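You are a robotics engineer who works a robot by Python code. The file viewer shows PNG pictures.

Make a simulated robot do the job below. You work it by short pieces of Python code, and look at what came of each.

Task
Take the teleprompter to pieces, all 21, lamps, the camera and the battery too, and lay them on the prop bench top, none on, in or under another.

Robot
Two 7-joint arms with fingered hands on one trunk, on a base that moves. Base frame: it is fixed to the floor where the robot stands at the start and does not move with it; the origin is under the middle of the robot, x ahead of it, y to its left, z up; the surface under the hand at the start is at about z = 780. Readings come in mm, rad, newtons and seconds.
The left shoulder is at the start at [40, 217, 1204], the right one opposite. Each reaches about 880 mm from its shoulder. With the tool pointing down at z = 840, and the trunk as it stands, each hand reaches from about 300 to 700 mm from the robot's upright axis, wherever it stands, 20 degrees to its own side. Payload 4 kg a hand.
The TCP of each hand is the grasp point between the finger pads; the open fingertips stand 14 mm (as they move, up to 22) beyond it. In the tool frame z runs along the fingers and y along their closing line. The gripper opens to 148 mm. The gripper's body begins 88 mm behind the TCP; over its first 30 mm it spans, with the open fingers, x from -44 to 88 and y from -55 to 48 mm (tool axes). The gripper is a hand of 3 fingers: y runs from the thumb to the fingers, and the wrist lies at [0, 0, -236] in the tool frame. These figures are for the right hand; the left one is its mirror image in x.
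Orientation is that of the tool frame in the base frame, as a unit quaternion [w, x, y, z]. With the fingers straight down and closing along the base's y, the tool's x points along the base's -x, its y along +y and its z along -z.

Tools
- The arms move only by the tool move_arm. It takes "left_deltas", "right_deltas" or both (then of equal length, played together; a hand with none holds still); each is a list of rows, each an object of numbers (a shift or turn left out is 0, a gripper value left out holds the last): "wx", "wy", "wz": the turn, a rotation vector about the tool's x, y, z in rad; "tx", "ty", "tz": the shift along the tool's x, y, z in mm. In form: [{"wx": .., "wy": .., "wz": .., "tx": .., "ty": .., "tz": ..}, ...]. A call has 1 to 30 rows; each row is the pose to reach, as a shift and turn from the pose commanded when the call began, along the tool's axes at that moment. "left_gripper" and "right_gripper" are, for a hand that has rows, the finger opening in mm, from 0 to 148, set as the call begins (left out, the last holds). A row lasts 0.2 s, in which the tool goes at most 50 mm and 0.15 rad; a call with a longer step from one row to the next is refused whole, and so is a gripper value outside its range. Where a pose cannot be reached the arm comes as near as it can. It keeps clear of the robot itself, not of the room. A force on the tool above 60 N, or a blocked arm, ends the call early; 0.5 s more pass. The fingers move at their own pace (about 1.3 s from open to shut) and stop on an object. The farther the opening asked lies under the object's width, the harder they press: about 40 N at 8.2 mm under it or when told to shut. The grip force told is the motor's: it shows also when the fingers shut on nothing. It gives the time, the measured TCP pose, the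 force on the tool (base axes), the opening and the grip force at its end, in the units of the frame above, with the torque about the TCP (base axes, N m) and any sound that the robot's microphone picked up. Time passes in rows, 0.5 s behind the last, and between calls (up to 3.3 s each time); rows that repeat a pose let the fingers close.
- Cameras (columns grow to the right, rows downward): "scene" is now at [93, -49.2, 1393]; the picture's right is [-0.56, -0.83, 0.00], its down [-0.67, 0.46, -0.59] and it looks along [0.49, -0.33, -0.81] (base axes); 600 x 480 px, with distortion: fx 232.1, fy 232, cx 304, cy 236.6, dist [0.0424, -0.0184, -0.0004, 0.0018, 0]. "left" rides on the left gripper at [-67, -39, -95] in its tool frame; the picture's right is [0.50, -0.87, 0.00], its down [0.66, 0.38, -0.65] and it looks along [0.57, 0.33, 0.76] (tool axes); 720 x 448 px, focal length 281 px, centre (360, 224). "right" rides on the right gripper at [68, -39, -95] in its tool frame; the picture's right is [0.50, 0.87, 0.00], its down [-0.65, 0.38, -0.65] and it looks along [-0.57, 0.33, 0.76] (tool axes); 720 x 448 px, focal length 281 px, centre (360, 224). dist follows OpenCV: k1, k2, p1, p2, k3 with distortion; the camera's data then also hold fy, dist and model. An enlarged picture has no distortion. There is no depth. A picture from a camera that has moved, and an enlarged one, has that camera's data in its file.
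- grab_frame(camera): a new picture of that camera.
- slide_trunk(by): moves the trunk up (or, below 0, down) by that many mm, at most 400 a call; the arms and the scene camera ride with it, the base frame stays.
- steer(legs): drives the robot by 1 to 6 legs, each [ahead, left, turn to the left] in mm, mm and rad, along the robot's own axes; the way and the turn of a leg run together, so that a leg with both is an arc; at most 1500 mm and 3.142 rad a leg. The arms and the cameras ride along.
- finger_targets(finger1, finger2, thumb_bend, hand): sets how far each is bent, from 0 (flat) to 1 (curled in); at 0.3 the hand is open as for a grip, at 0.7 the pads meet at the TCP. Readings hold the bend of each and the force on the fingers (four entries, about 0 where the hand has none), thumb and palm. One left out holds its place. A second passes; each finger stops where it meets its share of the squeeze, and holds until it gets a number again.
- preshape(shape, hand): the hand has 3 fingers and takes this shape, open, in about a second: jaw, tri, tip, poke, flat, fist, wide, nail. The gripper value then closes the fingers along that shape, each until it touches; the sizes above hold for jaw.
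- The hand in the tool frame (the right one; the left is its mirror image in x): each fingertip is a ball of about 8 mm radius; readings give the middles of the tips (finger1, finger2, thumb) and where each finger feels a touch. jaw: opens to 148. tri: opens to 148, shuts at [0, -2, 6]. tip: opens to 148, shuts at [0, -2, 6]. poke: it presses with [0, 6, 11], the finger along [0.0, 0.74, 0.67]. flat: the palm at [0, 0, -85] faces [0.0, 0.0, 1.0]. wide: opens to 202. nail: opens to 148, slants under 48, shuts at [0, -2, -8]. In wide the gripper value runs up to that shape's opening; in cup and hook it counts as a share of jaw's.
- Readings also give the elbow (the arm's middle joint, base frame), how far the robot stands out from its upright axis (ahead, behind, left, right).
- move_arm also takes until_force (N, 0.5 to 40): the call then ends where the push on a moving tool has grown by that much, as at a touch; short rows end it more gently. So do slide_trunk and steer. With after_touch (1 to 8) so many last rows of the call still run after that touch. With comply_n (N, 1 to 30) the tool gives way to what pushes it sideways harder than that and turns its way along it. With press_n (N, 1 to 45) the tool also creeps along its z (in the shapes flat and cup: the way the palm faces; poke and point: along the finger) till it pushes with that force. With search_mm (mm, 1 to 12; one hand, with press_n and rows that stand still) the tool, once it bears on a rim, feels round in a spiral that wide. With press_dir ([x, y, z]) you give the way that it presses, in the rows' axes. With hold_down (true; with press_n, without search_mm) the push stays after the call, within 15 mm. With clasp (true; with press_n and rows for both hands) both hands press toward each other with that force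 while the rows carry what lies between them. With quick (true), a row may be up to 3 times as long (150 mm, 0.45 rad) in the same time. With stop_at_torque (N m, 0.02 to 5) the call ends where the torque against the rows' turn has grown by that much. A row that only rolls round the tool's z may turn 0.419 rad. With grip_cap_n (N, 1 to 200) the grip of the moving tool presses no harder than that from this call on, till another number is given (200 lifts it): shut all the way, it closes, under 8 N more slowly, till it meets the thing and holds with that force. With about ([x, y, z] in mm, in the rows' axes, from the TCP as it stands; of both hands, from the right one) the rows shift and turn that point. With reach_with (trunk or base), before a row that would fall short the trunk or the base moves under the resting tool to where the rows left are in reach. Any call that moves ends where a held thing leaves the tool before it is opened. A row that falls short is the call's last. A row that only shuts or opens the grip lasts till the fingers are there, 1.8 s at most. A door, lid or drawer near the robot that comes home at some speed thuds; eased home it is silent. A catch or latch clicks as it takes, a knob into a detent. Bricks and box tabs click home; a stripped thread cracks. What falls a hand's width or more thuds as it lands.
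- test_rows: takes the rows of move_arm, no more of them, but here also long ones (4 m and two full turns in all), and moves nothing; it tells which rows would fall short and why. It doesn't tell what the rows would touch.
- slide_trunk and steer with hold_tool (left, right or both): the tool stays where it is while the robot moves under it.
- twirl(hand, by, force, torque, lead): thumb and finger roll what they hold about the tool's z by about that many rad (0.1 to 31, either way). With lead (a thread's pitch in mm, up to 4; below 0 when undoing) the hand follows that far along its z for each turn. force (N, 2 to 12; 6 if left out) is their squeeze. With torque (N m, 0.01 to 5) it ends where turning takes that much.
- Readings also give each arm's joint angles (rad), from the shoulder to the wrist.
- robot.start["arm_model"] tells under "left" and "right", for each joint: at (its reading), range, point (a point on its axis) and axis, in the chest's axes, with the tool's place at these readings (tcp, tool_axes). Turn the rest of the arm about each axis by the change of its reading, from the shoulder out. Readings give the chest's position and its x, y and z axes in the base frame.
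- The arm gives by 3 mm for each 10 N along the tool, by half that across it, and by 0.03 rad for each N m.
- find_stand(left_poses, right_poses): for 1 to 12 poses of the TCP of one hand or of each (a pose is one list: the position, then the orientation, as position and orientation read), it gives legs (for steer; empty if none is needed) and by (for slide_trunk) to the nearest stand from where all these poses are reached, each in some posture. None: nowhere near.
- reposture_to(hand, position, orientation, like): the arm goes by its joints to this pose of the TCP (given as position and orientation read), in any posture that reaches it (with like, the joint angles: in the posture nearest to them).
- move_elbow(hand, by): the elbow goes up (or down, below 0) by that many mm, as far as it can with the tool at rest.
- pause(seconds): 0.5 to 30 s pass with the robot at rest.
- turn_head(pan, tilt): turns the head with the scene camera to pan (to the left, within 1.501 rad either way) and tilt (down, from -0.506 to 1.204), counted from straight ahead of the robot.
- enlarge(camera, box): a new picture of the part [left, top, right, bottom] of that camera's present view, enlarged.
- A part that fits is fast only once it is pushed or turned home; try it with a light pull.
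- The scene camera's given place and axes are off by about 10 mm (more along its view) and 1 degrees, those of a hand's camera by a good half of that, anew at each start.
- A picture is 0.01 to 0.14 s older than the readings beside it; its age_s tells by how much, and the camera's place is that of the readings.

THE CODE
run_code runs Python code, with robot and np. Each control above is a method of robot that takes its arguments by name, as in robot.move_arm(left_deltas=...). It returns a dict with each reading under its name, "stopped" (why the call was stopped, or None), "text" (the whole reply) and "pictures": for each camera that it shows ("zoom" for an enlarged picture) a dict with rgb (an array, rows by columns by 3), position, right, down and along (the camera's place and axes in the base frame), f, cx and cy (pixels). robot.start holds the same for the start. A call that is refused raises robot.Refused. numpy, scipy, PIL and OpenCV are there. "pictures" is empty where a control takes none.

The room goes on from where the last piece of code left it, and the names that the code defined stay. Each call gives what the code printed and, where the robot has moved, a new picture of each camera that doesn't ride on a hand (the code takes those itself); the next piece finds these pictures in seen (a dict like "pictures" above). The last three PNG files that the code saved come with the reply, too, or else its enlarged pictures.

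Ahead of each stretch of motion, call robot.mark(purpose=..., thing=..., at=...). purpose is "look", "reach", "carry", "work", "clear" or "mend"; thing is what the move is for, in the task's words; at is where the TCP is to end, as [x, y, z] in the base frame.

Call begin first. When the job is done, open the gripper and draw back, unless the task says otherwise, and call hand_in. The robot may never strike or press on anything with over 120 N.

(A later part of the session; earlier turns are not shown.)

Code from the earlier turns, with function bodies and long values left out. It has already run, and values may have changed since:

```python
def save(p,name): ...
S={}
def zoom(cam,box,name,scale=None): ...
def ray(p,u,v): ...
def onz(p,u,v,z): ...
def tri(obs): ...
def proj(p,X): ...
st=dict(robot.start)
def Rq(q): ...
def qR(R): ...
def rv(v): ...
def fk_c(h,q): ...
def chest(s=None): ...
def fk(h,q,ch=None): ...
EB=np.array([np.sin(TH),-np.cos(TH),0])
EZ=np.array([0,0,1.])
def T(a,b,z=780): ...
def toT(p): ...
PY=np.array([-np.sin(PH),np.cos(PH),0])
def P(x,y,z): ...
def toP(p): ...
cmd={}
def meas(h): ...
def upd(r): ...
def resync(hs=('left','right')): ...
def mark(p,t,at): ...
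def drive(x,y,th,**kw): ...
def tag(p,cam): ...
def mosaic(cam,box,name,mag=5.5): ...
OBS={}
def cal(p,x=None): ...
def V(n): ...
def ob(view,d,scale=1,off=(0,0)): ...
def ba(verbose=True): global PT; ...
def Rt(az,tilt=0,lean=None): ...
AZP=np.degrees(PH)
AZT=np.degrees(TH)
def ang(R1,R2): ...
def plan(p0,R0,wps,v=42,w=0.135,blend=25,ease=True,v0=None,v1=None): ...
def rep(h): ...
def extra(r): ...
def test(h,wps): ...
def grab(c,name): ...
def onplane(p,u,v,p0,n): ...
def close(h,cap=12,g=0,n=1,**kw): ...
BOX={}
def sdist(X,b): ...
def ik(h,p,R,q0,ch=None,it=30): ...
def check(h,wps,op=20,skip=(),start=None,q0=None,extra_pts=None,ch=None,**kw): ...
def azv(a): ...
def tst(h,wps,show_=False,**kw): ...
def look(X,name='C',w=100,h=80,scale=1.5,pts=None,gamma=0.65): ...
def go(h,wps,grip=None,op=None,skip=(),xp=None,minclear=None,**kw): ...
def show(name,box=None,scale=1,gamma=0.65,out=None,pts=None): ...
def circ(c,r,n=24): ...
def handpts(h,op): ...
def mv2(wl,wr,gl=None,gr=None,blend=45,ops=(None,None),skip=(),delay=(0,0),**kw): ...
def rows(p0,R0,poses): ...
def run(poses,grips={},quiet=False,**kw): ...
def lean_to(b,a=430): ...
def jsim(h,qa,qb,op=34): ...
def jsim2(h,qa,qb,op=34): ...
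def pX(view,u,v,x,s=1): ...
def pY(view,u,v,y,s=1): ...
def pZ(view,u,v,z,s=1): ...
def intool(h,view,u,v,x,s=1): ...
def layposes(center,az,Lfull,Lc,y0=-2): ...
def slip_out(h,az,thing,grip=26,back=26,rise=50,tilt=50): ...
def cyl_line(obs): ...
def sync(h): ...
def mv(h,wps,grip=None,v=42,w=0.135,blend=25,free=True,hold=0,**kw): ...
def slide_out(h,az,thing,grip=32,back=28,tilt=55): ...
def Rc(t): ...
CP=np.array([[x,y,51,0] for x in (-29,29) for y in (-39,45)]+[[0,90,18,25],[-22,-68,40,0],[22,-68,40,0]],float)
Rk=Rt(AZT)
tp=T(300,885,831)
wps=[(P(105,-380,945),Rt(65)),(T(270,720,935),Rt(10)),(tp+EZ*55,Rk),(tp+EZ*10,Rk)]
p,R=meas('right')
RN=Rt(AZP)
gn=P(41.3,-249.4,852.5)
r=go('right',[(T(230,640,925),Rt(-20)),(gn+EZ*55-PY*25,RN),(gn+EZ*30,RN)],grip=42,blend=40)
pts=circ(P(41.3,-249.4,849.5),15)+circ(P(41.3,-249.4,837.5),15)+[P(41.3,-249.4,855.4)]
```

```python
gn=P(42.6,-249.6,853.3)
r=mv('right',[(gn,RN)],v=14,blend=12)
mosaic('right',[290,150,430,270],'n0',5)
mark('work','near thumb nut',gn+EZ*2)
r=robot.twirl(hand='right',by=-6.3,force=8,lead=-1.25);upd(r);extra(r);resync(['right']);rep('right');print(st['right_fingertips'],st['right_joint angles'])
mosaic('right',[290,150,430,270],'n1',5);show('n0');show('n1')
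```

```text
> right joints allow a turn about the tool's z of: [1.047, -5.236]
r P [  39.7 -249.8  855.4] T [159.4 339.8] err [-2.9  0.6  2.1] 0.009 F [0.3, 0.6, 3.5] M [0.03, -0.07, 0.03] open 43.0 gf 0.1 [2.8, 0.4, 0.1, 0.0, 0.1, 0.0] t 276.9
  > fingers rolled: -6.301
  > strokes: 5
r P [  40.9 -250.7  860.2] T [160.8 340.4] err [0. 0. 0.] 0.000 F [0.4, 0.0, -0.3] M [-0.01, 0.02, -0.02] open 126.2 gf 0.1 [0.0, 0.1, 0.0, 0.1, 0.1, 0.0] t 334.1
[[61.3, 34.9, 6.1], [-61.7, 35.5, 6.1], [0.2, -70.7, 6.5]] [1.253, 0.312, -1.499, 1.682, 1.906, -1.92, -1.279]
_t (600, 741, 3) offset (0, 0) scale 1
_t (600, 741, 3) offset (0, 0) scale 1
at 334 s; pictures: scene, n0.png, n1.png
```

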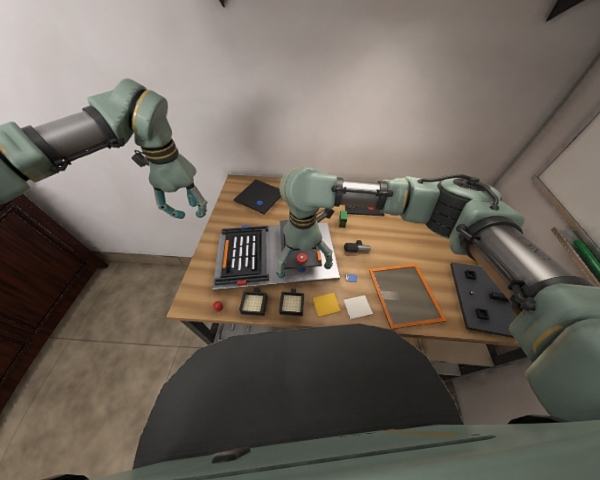

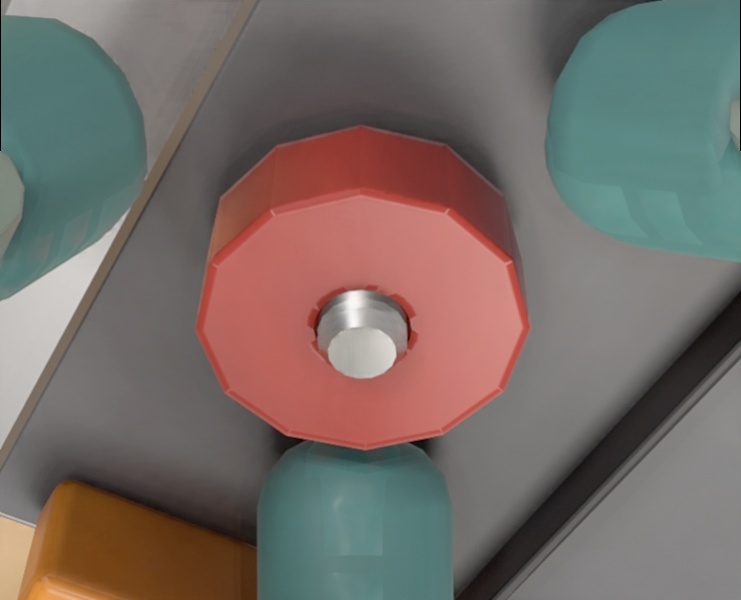

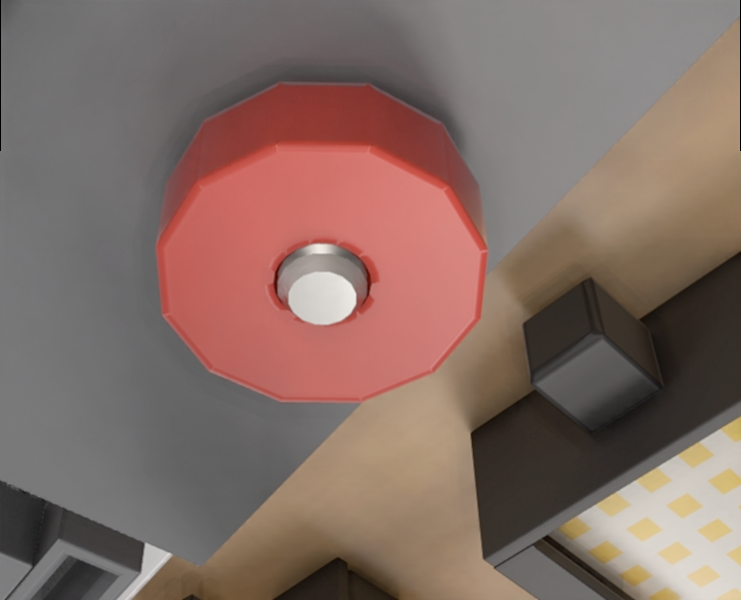

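```python
def nutfit(view,top,stud,zs=855.9):
    v=V(view);s=onz(v,*stud,zs);o,d=ray(v,*top);t=((s-o)[:2]@d[:2])/(d[:2]@d[:2]);return toP(s),(o+t*d)[2]
print(nutfit('n0',(362,318),(361,353)),nutfit('n1',(322,273),(322,298)))
def roll(h,total,p_end=None,grip=None,lead_in=0,hold=0,step=0.41,**kw):
    p0,R0=cmd[h];p1=p0 if p_end is None else p_end;n=int(np.ceil(abs(total)/step))+1
    w=np.r_[0.5,np.ones(n-2),0.5];s=np.cumsum(w)/w.sum()
    ps=[(p0,R0)]*lead_in+[(p0+(p1-p0)*x,R0@rv([0,0,total*x])) for x in s];ps+=[ps[-1]]*hold
    return run({h:ps},{h:grip},**kw)
sync('right');p,R=cmd['right']
az=np.degrees(np.arctan2(R[1,1],R[0,1]));print(az,ang(R,Rt(az)))
cN=P(42.0,-249.8,0)
mark('work','near thumb nut',cN+EZ*856)
tot=2.8-st['right_joint angles'][6]
r=roll('right',tot,cN+EZ*859,grip=41,lead_in=3)
print(st['right_joint angles'],ang(meas('right')[1],Rt(az-np.degrees(tot))))
mosaic('right',[290,150,430,270],'n0',5);show('n0')
```

```text
(array([  42.6, -250.7,  855.9]), np.float64(851.0129582135063)) (array([  42.5, -248.6,  855.9]), np.float64(852.3049834852357))
171.24245675492548 0.02332416974526203
  > right joints allow a turn about the tool's z of: [0.698, -5.934]
r P [  40.9 -248.   857.2] T [160.4 337.8] err [-0.5  2.1 -1.8] 0.006 F [-0.8, -0.2, -0.2] M [-0.01, 0.0, -0.01] open 41.4 gf 0.0 [0.0, 0.0, 0.0, 0.0, 0.1, 0.0] t 342.4
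[1.592, 0.243, -2.0, 1.665, 1.955, -1.36, 2.621] 0.025304159042500093
_t (600, 741, 3) offset (0, 0) scale 1
at 342 s; pictures: scene, n0.png
```

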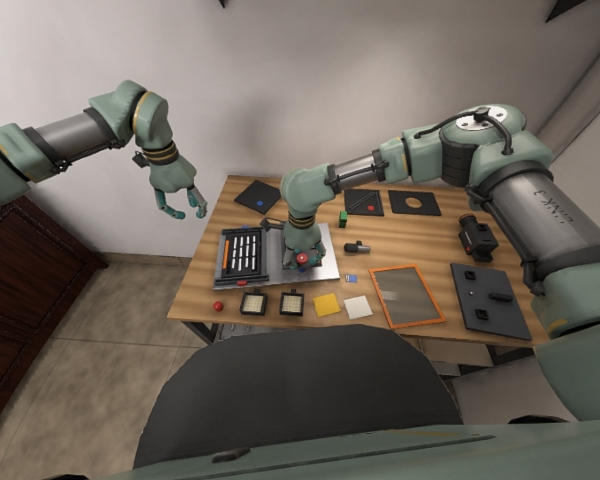

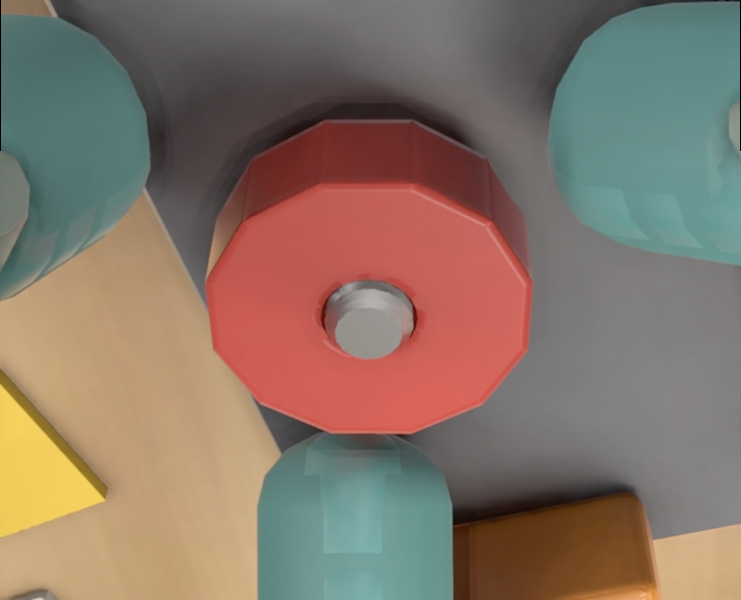

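```python
def azof(R): return np.degrees(np.arctan2(R[1,1],R[0,1]))
cN=P(42.3,-249.6,0)
sync('right');az=azof(cmd['right'][1])
r=run({'right':[(cN+EZ*855.3,Rt(az))]*4},{'right':0},grip_cap_n=10);print(st['right_fingertips'])
r=roll('right',-5.0,cmd['right'][0]+EZ*1.0,stop_at_torque=0.8)
print(st['right_joint angles'],st['right_fingertips'])
mosaic('right',[290,150,430,270],'n1',5);show('n1')
```

```text
> right joints allow a turn about the tool's z of: [0.698, -5.934]
r P [  42.7 -250.5  857.1] T [162.5 340. ] err [ 0.1 -1.   1.8] 0.002 F [-0.1, 0.9, -0.2] M [0.0, 0.0, -0.02] open 23.6 gf 7.3 [6.5, 5.5, 0.0, 0.1, 7.3, 0.0] t 343.8
[[17.7, 11.7, 6.0], [-16.5, 10.4, 6.5], [-0.4, -20.0, 6.0]]
  > right joints allow a turn about the tool's z of: [5.411, -0.873]
r P [  43.3 -250.4  858.3] T [163.1 339.8] err [ 0.7 -1.1  2. ] 0.006 F [-0.5, 0.5, 1.3] M [0.05, 0.01, -0.04] open 22.3 gf 7.4 [6.9, 5.8, 0.0, 0.0, 8.2, 0.0] t 347.2
[1.22, 0.311, -1.463, 1.689, 1.874, -1.963, -2.18] [[17.2, 9.5, 6.0], [-16.5, 10.4, 6.5], [0.7, -20.0, 6.6]]
_t (600, 741, 3) offset (0, 0) scale 1
at 347 s; pictures: scene, n1.png
```

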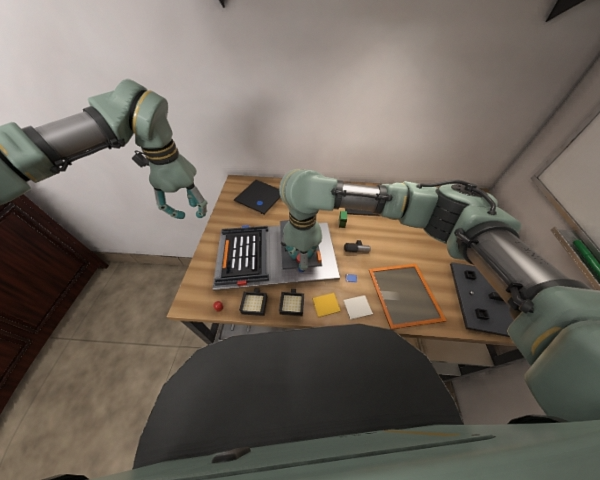

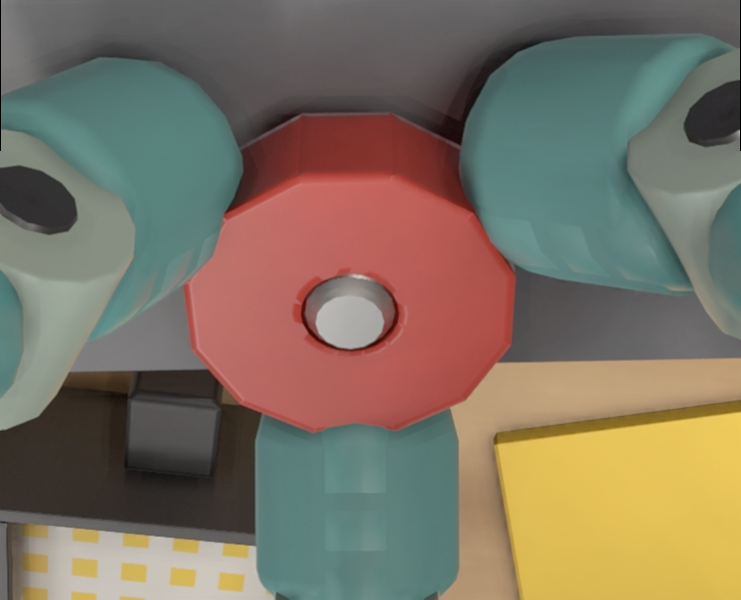

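```python
print(nutfit('n1',(351,301),(350,322)))
p,R=cmd['right']
r=mv('right',[(p+EZ*4,R)],v=2,free=False,until_force=4,blend=5)
mosaic('right',[290,150,430,270],'n1',5);show('n1')
```

```text
(array([  43.2, -250.7,  855.9]), np.float64(852.9204471432776))
  > right joints allow a turn about the tool's z of: [5.411, -0.873]
  > stopped in row 3 (right hand): the force on the tool changed by as much as was asked; the commanded pose now lies on the row's line, as far along as the tool got
r P [  43.4 -250.9  858.3] T [163.3 340.2] err [ 0.7 -1.6 -2. ] 0.006 F [0.8, 1.4, -0.7] M [0.05, -0.04, 0.03] open 22.8 gf 10.3 [9.1, 8.1, 0.0, 0.1, 11.4, 0.1] t 348.5
_t (600, 741, 3) offset (0, 0) scale 1
at 349 s; pictures: scene, n1.png
```

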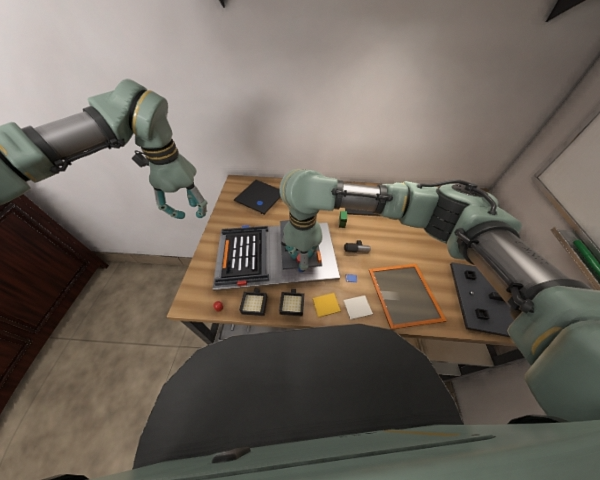

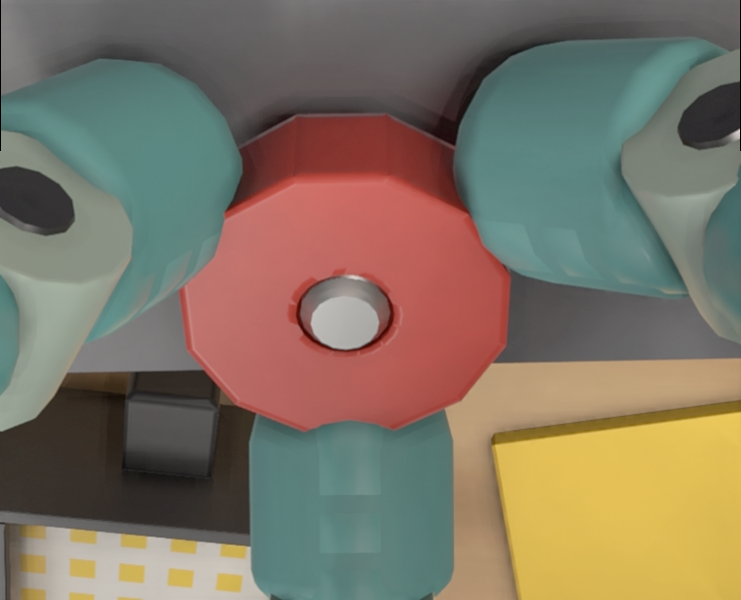

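```python
def stroke(c,z,back=5.2,turn=5.2,op=40,pitch=1.0):
    h='right'
    if back:
        sync(h);az=azof(cmd[h][1]);roll(h,back,c+EZ*z,grip=op,lead_in=1,quiet=True)
    sync(h);az=azof(cmd[h][1])
    run({h:[(c+EZ*z,Rt(az))]*4},{h:0},grip_cap_n=10,quiet=True);z0=meas(h)[0][2]
    r=roll(h,-turn,cmd[h][0]+EZ*pitch*turn/6.28,stop_at_torque=0.8,quiet=True)
    if r['stopped']: print('STOP',r['stopped'])
    for l in r['text'].split('\n'):
        if 'heard' in l: print(l)
    p,R=cmd[h];z1=meas(h)[0][2]
    r=mv(h,[(p+EZ*4.5,R)],v=2.2,free=False,until_force=4.5,blend=5,quiet=True)
    print('z',z0,z1,meas(h)[0][2],'xy',toP(meas(h)[0])[:2],'F',st['right_force'],'j7',st['right_joint angles'][6],'ff',st['right_finger forces'],'open',st['right_opening'],'held' if r['stopped'] else 'FREE?',st['time_s'])
    return not r['stopped']
cN=P(42.3,-249.8,0);z=856.0
for k in range(2):
    mark('work','near thumb nut',cN+EZ*z)
    if stroke(cN,z,back=4.7 if k==0 else 5.0,turn=5.0): break
    z+=0.8
mosaic('right',[290,150,430,270],'n1',5);show('n1')
```

```text
z 856.3 856.6 856.8 xy [  41. -251.] F [1.8, 3.0, -0.5] j7 -2.478 ff [6.8, 7.8, 0.0, 0.0, 9.9, 0.1] open 26.4 held 358.9
z 857.4 857.3 857.6 xy [  41.4 -251.4] F [1.7, 1.8, -0.8] j7 -2.475 ff [9.4, 7.1, 0.0, 0.1, 10.6, 0.1] open 24.2 held 369.4
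_t (600, 741, 3) offset (0, 0) scale 1
at 369 s; pictures: scene, n1.png
```

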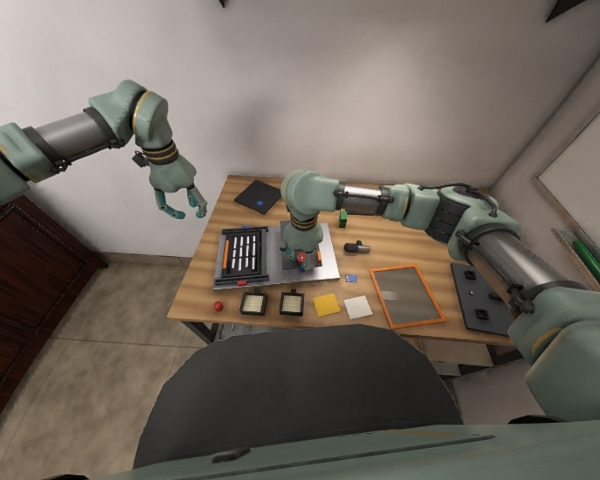

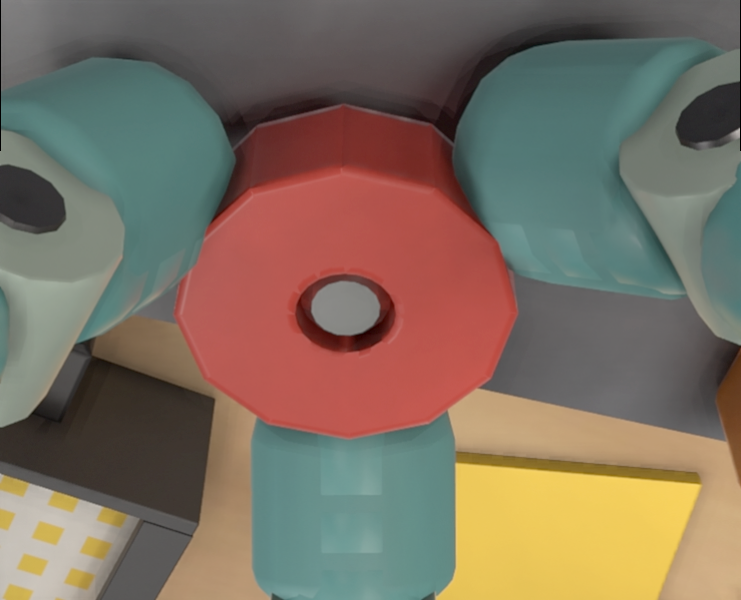

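```python
cN=P(42.6,-249.4,0);z=858.3;free_=False
for k in range(4):
    mark('work','near thumb nut',cN+EZ*z)
    if stroke(cN,z,back=5.0,turn=5.0,pitch=1.5): free_=True;break
    z+=1.2
mosaic('right',[290,150,430,270],'n1',5);show('n1');look(cN+EZ*850,w=40,h=34,scale=1.4)
```

```text
z 858.4 858.8 863.1 xy [  42.4 -249.9] F [-0.4, 0.9, 0.2] j7 -2.471 ff [8.4, 7.6, 0.0, 0.0, 7.8, 0.0] open 22.1 FREE? 379.7
_t (600, 741, 3) offset (0, 0) scale 1
_t (671, 840, 3) offset (0, 0) scale 1.4
at 380 s; pictures: scene, n1.png, C.png
```

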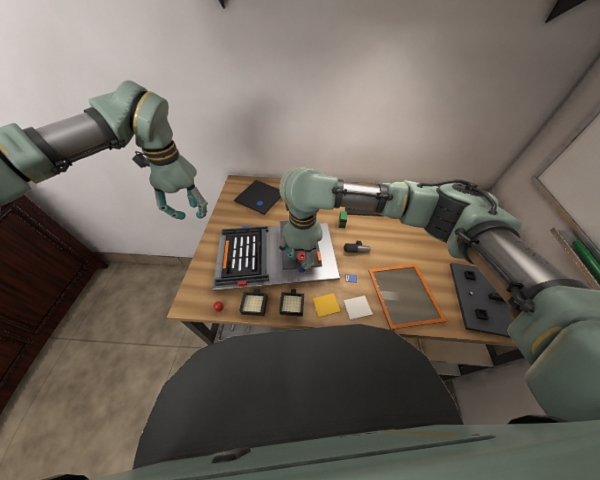

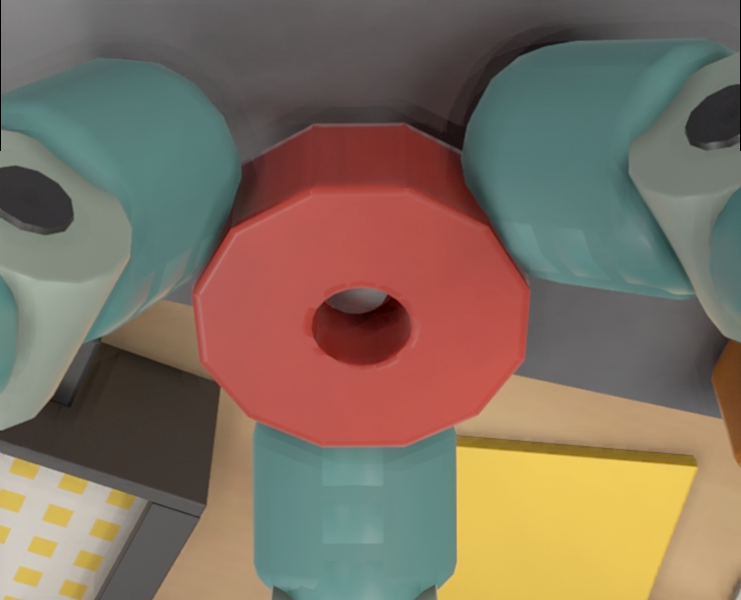

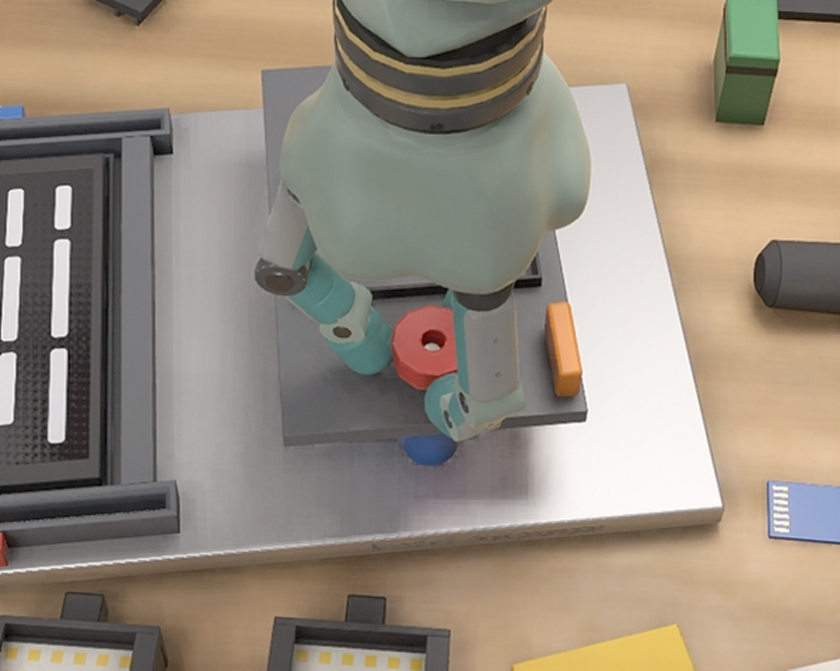

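```python
sync('right');p,R=cmd['right'];az=azof(R)
tp=T(318,533,795)
mark('carry','near thumb nut',tp)
wps=[(p+EZ*14,Rt(az),8),(p+EZ*32,Rt(az-8),25),(T(250,450,895),Rt(az-70)),(tp+EZ*70,Rt(az-115)),(tp+EZ*9,Rt(az-135))]
print(az)
try: r=go('right',wps,op=23,blend=25,w=0.25)
except robot.Refused as e: print('refused',e);r=go('right',wps,op=23,blend=25)
Rk=cmd['right'][1]
r=mv('right',[(tp-EZ*5,Rk)],v=4,blend=8,until_force=2.5)
print(meas('right')[0][2]);mosaic('right',[290,150,430,270],'n1',5);show('n1')
```

```text
-118.96202494980646
13 rows; ik err 0.1 q [1.25, 0.55, -1.54, 1.12, 1.85, -1.57, -1.06] elbowT [ 104.6  697.4 1114.1]
  mic -1 row 12 [29.0, 17.0, -16.0]
  table 9 row 12 [0.0, -20.0, 6.0]
  batt 9 row 12 [-41.0, 24.0, -34.0]
  shelf 13 row 0 [0.0, -20.0, 6.0]
  seat 17 row 0 [17.0, 10.0, 6.0]
  tabn 20 row 0 [21.0, 12.0, -1.0]
refused row 4 steps farther than a row can; nothing moved
21 rows; ik err 0.3 q [1.25, 0.55, -1.54, 1.12, 1.85, -1.57, -1.06] elbowT [ 104.6  697.5 1114.2]
  mic -1 row 20 [29.0, 17.0, -16.0]
  table 9 row 20 [0.0, -20.0, 6.0]
  batt 9 row 20 [-41.0, 24.0, -34.0]
  shelf 13 row 0 [0.0, -20.0, 6.0]
  seat 17 row 0 [17.0, 10.0, 6.0]
  tabn 21 row 0 [21.0, 12.0, -1.0]
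  > right joints allow a turn about the tool's z of: [4.189, -1.92]
r P [ 164.6 -466.5  804.5] T [319.2 532.2] err [1.4 0.2 0.5] 0.008 F [0.6, -0.5, 0.3] M [0.02, -0.06, -0.04] open 22.9 gf 6.8 [8.1, 7.1, 0.1, 0.0, 6.3, 0.0] t 385.3
  q [1.246, 0.559, -1.532, 1.175, 1.827, -1.593, -1.012] elbowT [ 101.9  704.6 1112.8]
  > right joints allow a turn about the tool's z of: [4.189, -1.92]
  > stopped in row 5 (right hand): the force on the tool changed by as much as was asked; the commanded pose now lies on the row's line, as far along as the tool got
r P [ 164.3 -466.4  795.2] T [318.8 532.2] err [1.1 0.4 5.2] 0.007 F [0.3, 0.3, 0.4] M [0.0, 0.02, -0.02] open 23.3 gf 8.4 [9.8, 8.3, 0.0, 0.1, 7.9, 0.1] t 386.9
795.2
_t (600, 741, 3) offset (0, 0) scale 1
at 387 s; pictures: scene, n1.png
```

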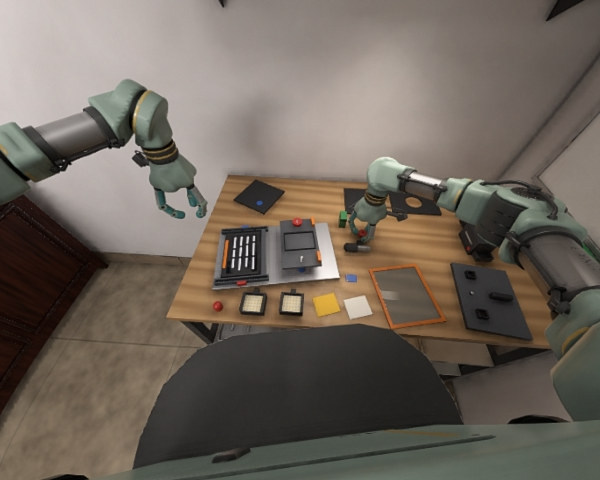

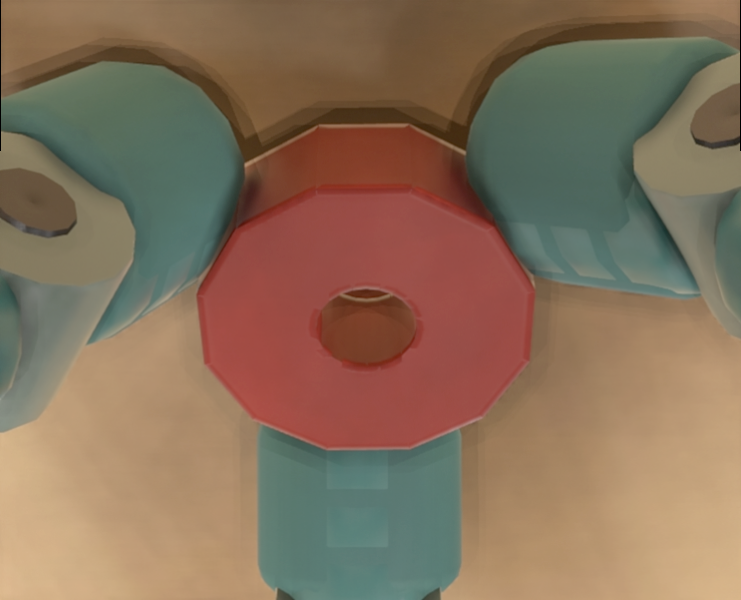

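```python
p,R=meas('right');az=azof(R);BOX['mic']=('T',[228,465,780],[264,552,811]);BOX['nut1']=('T',[303,517,780],[334,548,793])
mark('clear','near thumb nut',p+EZ*60)
r=run({'right':[cmd['right']]},{'right':40},quiet=True)
cF=P(177.3,-249.3,0)
mark('reach','far thumb nut',cF+EZ*855)
wps=[(p+EZ*25,Rt(az),20),(p+EZ*95-EB*25,Rt(az-35)),(cF+EZ*895,Rt(az-95)),(cF+EZ*880,Rt(az-110))]
r=go('right',wps,op=40,blend=30)
mosaic('right',[280,90,440,230],'r10',5);show('r10',scale=1.0,pts=circ(cF+EZ*851,15)+[cF+EZ*855.5])
look(T(318,520,790),w=70,h=60,scale=1.2)
```

```text
17 rows; ik err 0.3 q [1.5, 0.09, -1.83, 0.97, 2.13, -1.56, 1.14] elbowT [ 133.4  533.6 1183.7]
  nut1 -3 row 0 [0.0, -28.0, 6.0]
  batt 4 row 0 [-45.0, 26.0, -35.0]
  mic 6 row 0 [35.0, 20.0, -17.0]
  table 6 row 0 [24.0, 14.0, 6.0]
  tabf 22 row 16 [-24.0, 14.0, 6.0]
  seat 23 row 16 [0.0, -28.0, 6.0]
  shelf 27 row 16 [0.0, -28.0, 6.0]
  > right joints allow a turn about the tool's z of: [2.094, -4.189]
r P [ 177.2 -249.9  878.2] T [295.  316.6] err [-0.3 -0.5 -1.8] 0.011 F [-0.2, -0.2, -0.1] M [0.0, 0.01, 0.0] open 39.5 gf 0.1 [0.0, 0.1, 0.1, 0.0, 0.0, 0.1] t 392.8
  q [1.543, 0.099, -1.861, 1.002, 2.169, -1.566, 1.147] elbowT [ 131.3  536.9 1187.5]
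_t (699, 801, 3) offset (0, 0) scale 1.0
_t (575, 720, 3) offset (0, 0) scale 1.2
at 393 s; pictures: scene, r10.png, C.png
```

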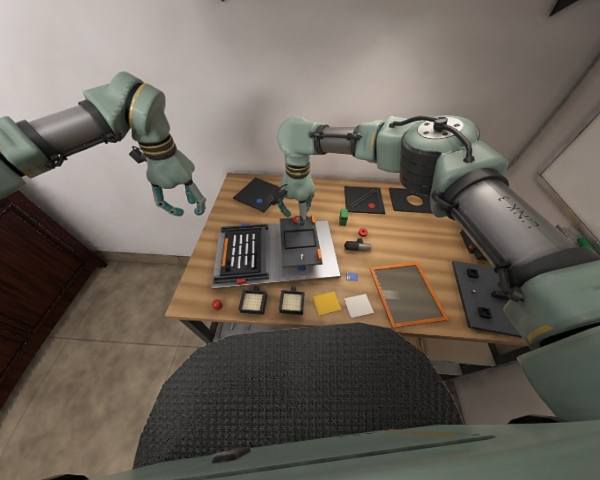

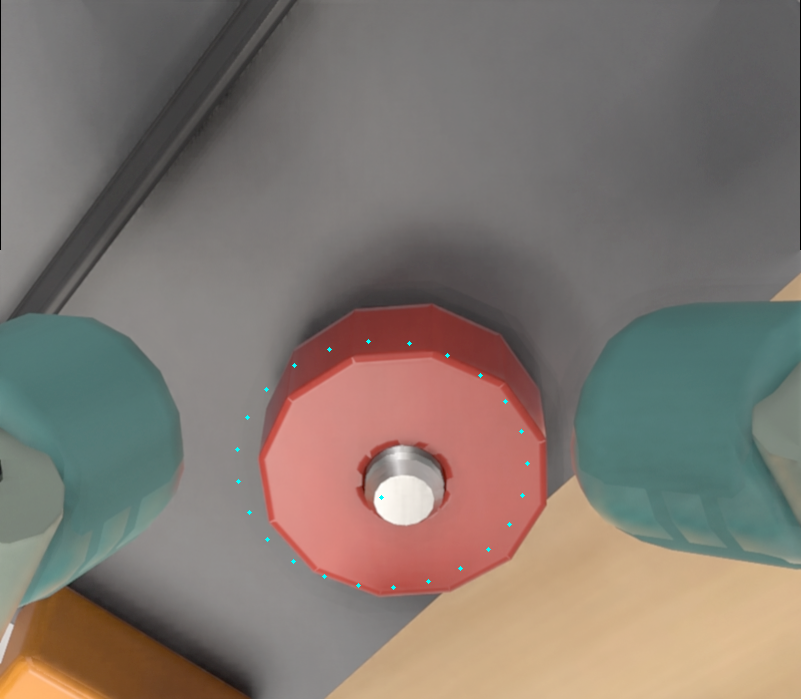

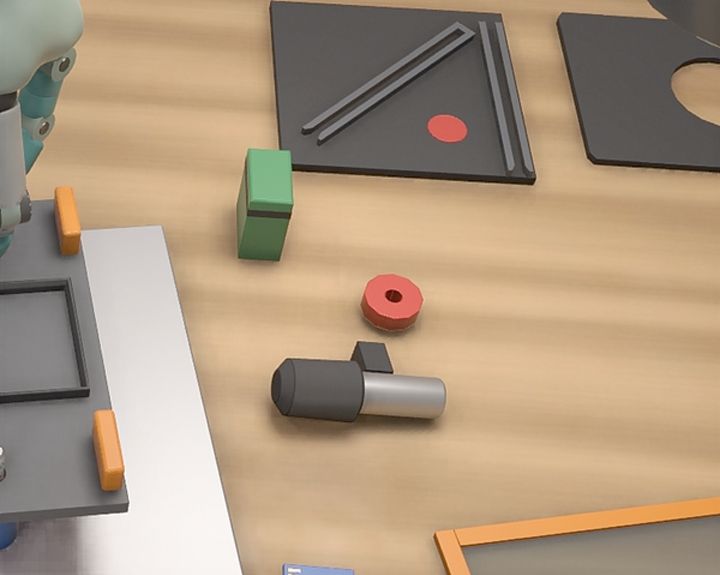

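```python
s,zt=nutfit('r10',(404,474),(404,500),855.5);print(s,zt)
cF=P(178.7,-249.2,0)
sync('right');az=azof(cmd['right'][1])
r=mv('right',[(cF+EZ*857,Rt(az-28))],v=10,blend=10,quiet=True)
sync('right');r=roll('right',2.55-st['right_joint angles'][6],cF+EZ*855.5)
mark('work','far thumb nut',cF+EZ*856)
def stroke(c,z,back=5.2,turn=5.2,op=40,pitch=1.5,pull=True):
    h='right'
    if back:
        sync(h);roll(h,back,c+EZ*z,grip=op,lead_in=1,quiet=True)
    sync(h);az=azof(cmd[h][1])
    run({h:[(c+EZ*z,Rt(az))]*4},{h:0},grip_cap_n=10,quiet=True);z0=meas(h)[0][2];f0=st['right_finger forces']
    r=roll(h,-turn,cmd[h][0]+EZ*pitch*turn/6.28,stop_at_torque=0.8,quiet=True)
    if r['stopped']: print('STOP',r['stopped'])
    for l in r['text'].split('\n'):
        if 'heard' in l: print(l)
    p,R=cmd[h];z1=meas(h)[0][2];fr=False
    if pull: r=mv(h,[(p+EZ*4.5,R)],v=2.2,free=False,until_force=4.5,blend=5,quiet=True);fr=not r['stopped']
    print('z',z0,z1,meas(h)[0][2],'xy',toP(meas(h)[0])[:2],'F',st['right_force'],'j',st['right_joint angles'][4:],'ff',f0,st['right_finger forces'],'open',st['right_opening'],fr,st['time_s'])
    return fr
stroke(cF,855,back=0,turn=5.2,pull=False)
mosaic('right',[290,150,430,270],'n1',5);show('n1')
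```

```text
[ 179.3 -248.   855.5] 850.711676163442
  > right joints allow a turn about the tool's z of: [0.698, -5.585]
r P [ 178.7 -250.1  857.3] T [296.5 316.6] err [-0.3 -0.9  1.8] 0.006 F [0.2, 0.5, 0.3] M [0.01, -0.03, -0.02] open 39.5 gf 0.0 [0.0, 0.0, 0.1, 0.1, 0.0, 0.0] t 395.7
z 855.3 856.5 856.5 xy [ 180.3 -248.7] F [0.7, -1.0, 3.3] j [1.876, -1.881, -2.491] ff [7.9, 9.8, 0.1, 0.1, 11.2, 0.0] [9.5, 8.0, 0.0, 0.1, 12.2, 0.1] open 23.5 False 400.6
_t (600, 741, 3) offset (0, 0) scale 1
at 401 s; pictures: scene, n1.png
```

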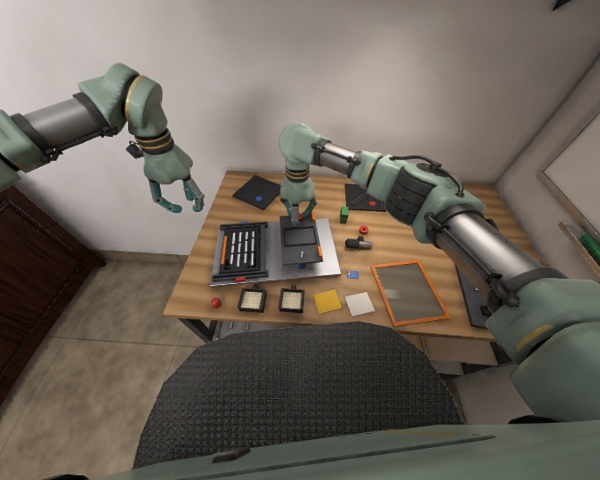

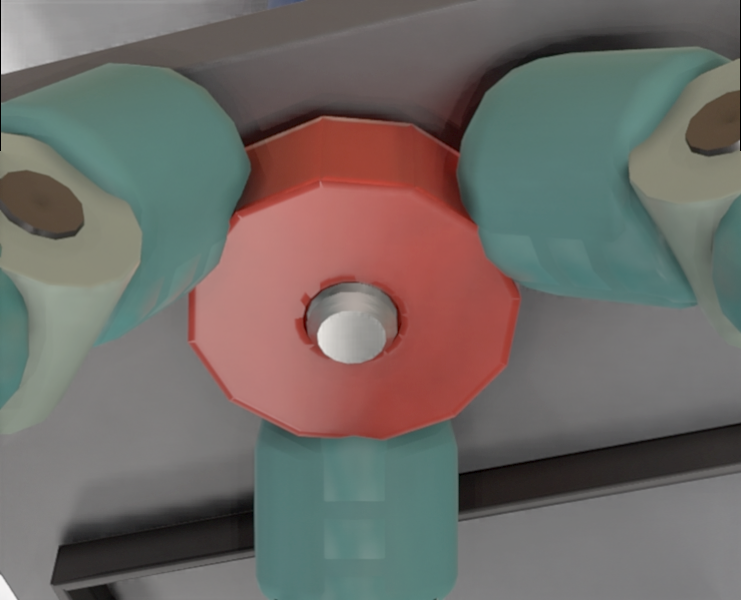

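```python
cF=P(179.2,-249,0);z=855.8
for k in range(5):
    mark('work','far thumb nut',cF+EZ*z)
    if stroke(cF,z,back=5.2,turn=5.2,pull=k>=2): break
    z+=1.1
print(st['chest position'],st['trunk travel left (down, up)'])
mosaic('right',[290,150,430,270],'n1',5);show('n1')
```

```text
z 856.1 856.3 856.3 xy [ 180.9 -247.1] F [-1.7, 2.7, 2.0] j [1.852, -1.89, -2.501] ff [8.5, 11.2, 0.0, 0.0, 10.9, 0.0] [9.5, 9.9, 0.0, 0.0, 8.4, 0.0] open 24.6 False 409.9
z 856.4 857.7 857.7 xy [ 178.6 -250.3] F [-2.6, 3.1, -0.3] j [1.848, -1.89, -2.508] ff [8.9, 8.8, 0.1, 0.0, 8.2, 0.1] [7.6, 10.2, 0.0, 0.0, 8.6, 0.0] open 25.4 False 419.6
z 858.3 859.6 860.1 xy [ 180.4 -249.3] F [2.6, 1.5, -3.3] j [1.848, -1.866, -2.501] ff [6.6, 6.8, 0.0, 0.0, 7.1, 0.0] [9.2, 9.0, 0.1, 0.1, 8.2, 0.0] open 25.2 False 429.9
z 858.4 861.0 864.3 xy [ 179.1 -250.1] F [-2.2, -0.2, -1.2] j [1.85, -1.906, -2.492] ff [9.2, 8.9, 0.1, 0.0, 8.1, 0.0] [8.8, 8.8, 0.1, 0.0, 9.3, 0.0] open 25.6 True 441.2
[-16.3, -191.2, 1206.2] [-378.0, 128.0]
_t (600, 741, 3) offset (0, 0) scale 1
at 441 s; pictures: scene, n1.png
```

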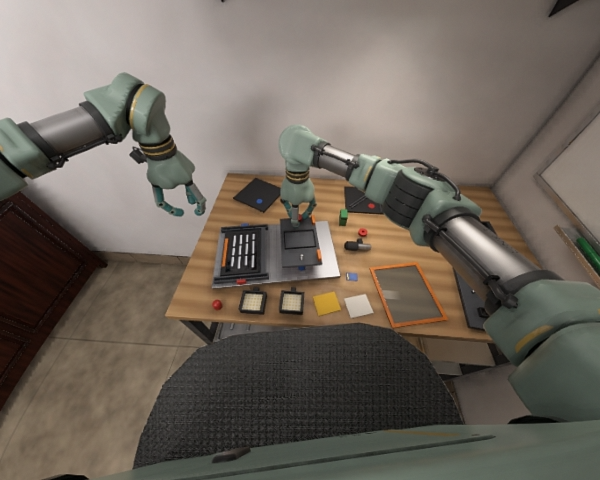

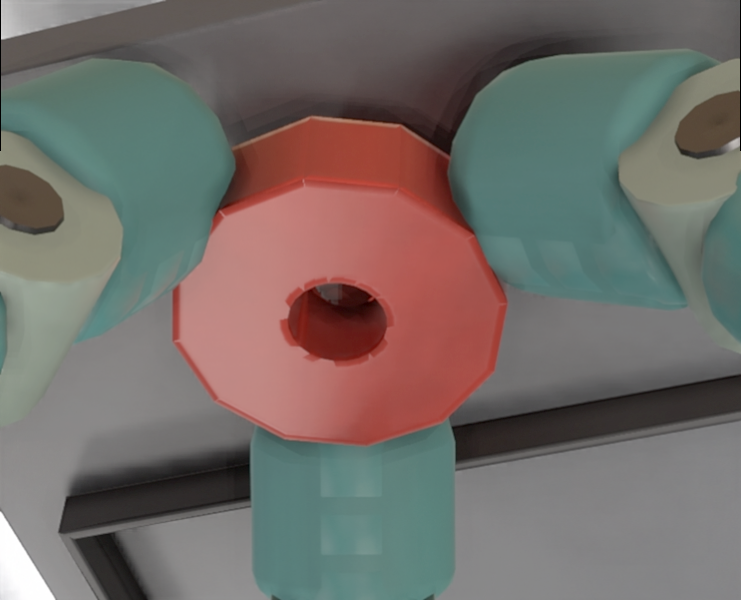

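```python
S['scN']=grab('scene','scN')
zoom('scene',[208,250,248,282],'t1',2);zoom('scene',[238,250,278,282],'t2',2);zoom('left',[400,95,460,135],'t3',2)
for k,c in (('t1','scene'),('t2','scene'),('t3','left')): tag(S[k],c);show(k,scale=1.8,gamma=0.5)
```

```text
_t (862, 1080, 3) offset (0, 0) scale 1.8
_t (862, 1080, 3) offset (0, 0) scale 1.8
_t (806, 1296, 3) offset (0, 0) scale 1.8
at 441 s; pictures: t1.png, t2.png, t3.png
```

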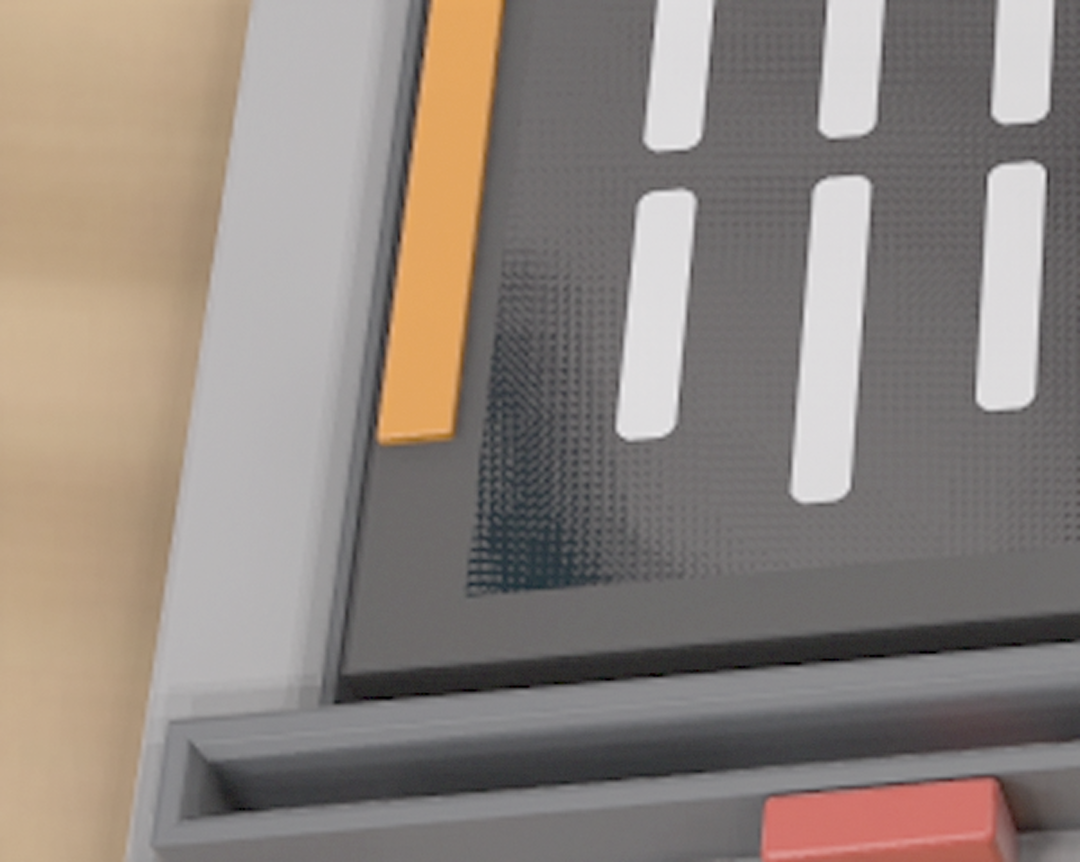

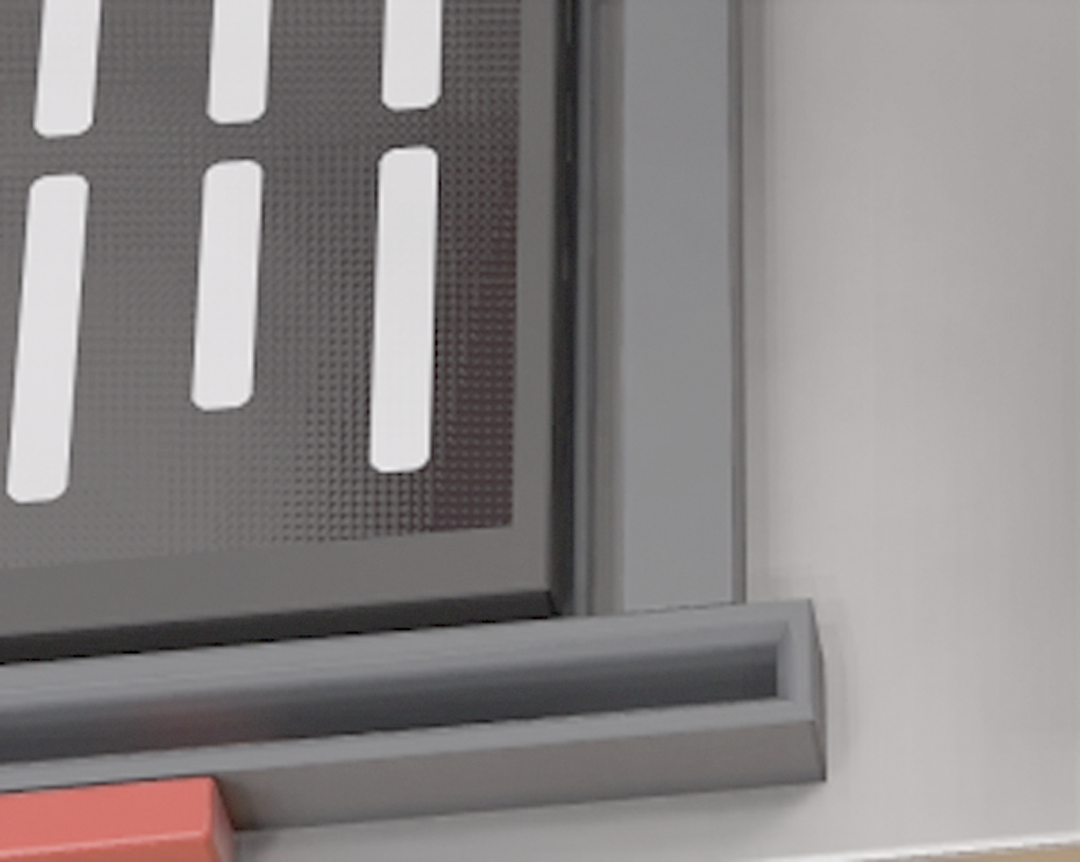

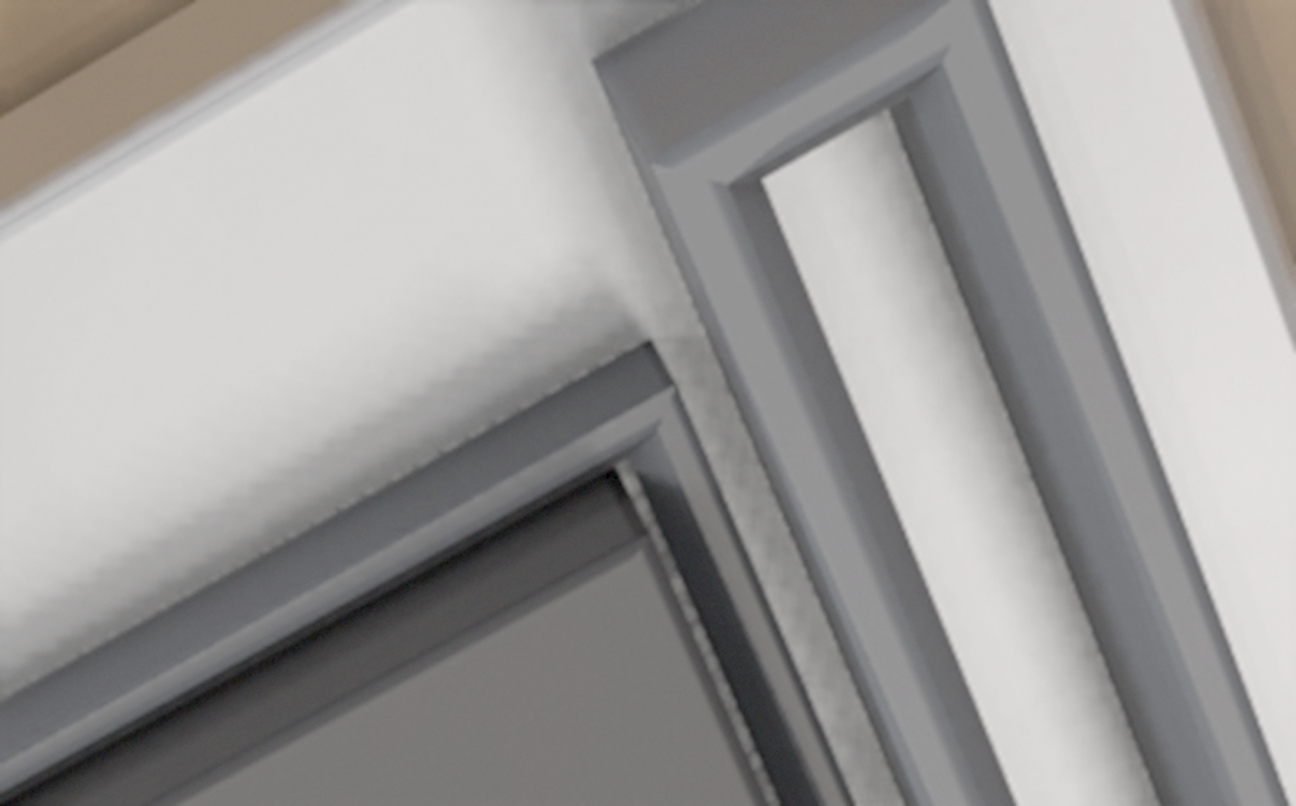

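```python
import inspect
print(st['text'])
print(BOX)
grab('scene','C')
```

```text
time_s: 441.2
left_position: [593.0, -107.9, 963.4]
left_orientation: [0.002, -0.604, 0.797, 0.001]
left_force: [0.5, -0.3, 0.3]
left_torque: [-0.05, -0.03, 0.02]
left_opening: 31.0
left_gripper_force: 0.0
left_shape: jaw
left_bend: [0.61, 0.61, 0.62]
left_finger forces: [0.0, 0.0, 0.0, 0.0, 0.0, 0.1]
left_fingertips: [[-21.2, 12.1, 6.5], [21.1, 11.6, 5.2], [-0.2, -23.3, 5.9]]
left_joint angles: [1.538, 0.658, -1.527, 1.44, -2.234, 1.937, 0.145]
left_elbow: [422.1, 116.6, 1197.6]
right_position: [551.9, -383.8, 864.3]
right_orientation: [0.001, 0.87, -0.493, -0.002]
right_force: [-2.2, -0.2, -1.2]
right_torque: [0.01, 0.03, 0.0]
right_opening: 25.6
right_gripper_force: 9.8
right_shape: tip
right_bend: [0.64, 0.64, 0.63]
right_finger forces: [8.8, 8.8, 0.1, 0.0, 9.3, 0.0]
right_fingertips: [[17.2, 9.5, 4.9], [-17.4, 9.8, 5.0], [1.1, -19.7, 6.0]]
right_touch: [[13.8, 6.0, 4.6], [-13.3, 5.6, 4.5], [-0.2, -14.8, 6.0]]
right_joint angles: [1.297, 0.098, -1.353, 0.972, 1.85, -1.906, -2.492]
right_elbow: [299.5, -508.1, 1114.8]
right joints allow a turn about the tool's z of: [5.934, -0.524]
trunk travel left (down, up): [-378.0, 128.0]
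robot x, y, heading: [-25.2, -193.8, -0.272]
stands out: [712.0, 276.0, 487.0, 298.0]
chest position: [-16.3, -191.2, 1206.2]
chest axes: [[0.964, -0.2657, -0.0051], [0.2657, 0.9641, -0.0008], [0.0051, -0.0005, 1.0]]
head pan, tilt: [-0.101, 0.901]
{'table': ('T', [0, 0, 740], [596, 1057, 780.0]), 'plate': ('P', [-1, -358, 779], [214, 2, 794]), 'shelf': ('P', [21, -305, 793], [197, -195, 838]), 'wallR': ('T', [-1500, 1052, 0], [700, 1200, 2500]), 'wallB': ('T', [605, -1000, 0], [700, 1200, 2500]), 'tray': ('T', [-900, 995, 910], [265, 1100, 955]), 'lamp1': ('T', [26, 288, 780], [98, 354, 810]), 'lamp2': ('T', [20, 188, 780], [92, 252, 810]), 'tally': ('T', [21, 116, 780], [45, 140, 808]), 'roof': ('T', [11, 771, 780], [223, 945, 812]), 'filt': ('T', [25, 370, 780], [100, 540, 784]), 'glass': ('T', [12, 535, 780], [225, 725, 785]), 'mic': ('T', [228, 465, 780], [264, 552, 811]), 'back': ('T', [428, 655, 780], [560, 832, 785]), 'wn': ('T', [408, 478, 780], [550, 620, 793]), 'trough': ('P', [9, -157, 790], [207, -5, 807]), 'wf': ('T', [395, 70, 780], [570, 250, 794]), 'card': ('T', [136, 468, 780], [166, 504, 783]), 'batt': ('T', [344, 450, 780], [386, 476, 826]), 'camera': ('T', [233, 855, 780], [405, 919, 857]), 'tabn': ('P', [27, -303, 838], [62, -294, 854]), 'tabf': ('P', [156, -303, 838], [191, -294, 854]), 'seat': ('P', [76, -295, 838], [142, -204, 843]), 'nut1': ('T', [303, 517, 780], [334, 548, 793])}
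at 441 s; pictures: none, as the robot has not moved
```

```python
mosaic('scene',[120,60,520,400],'C',mag=4);show('C',scale=1.0)
```

```text
_t (1353, 1591, 3) offset (0, 0) scale 1.0
at 441 s; pictures: C.png
```

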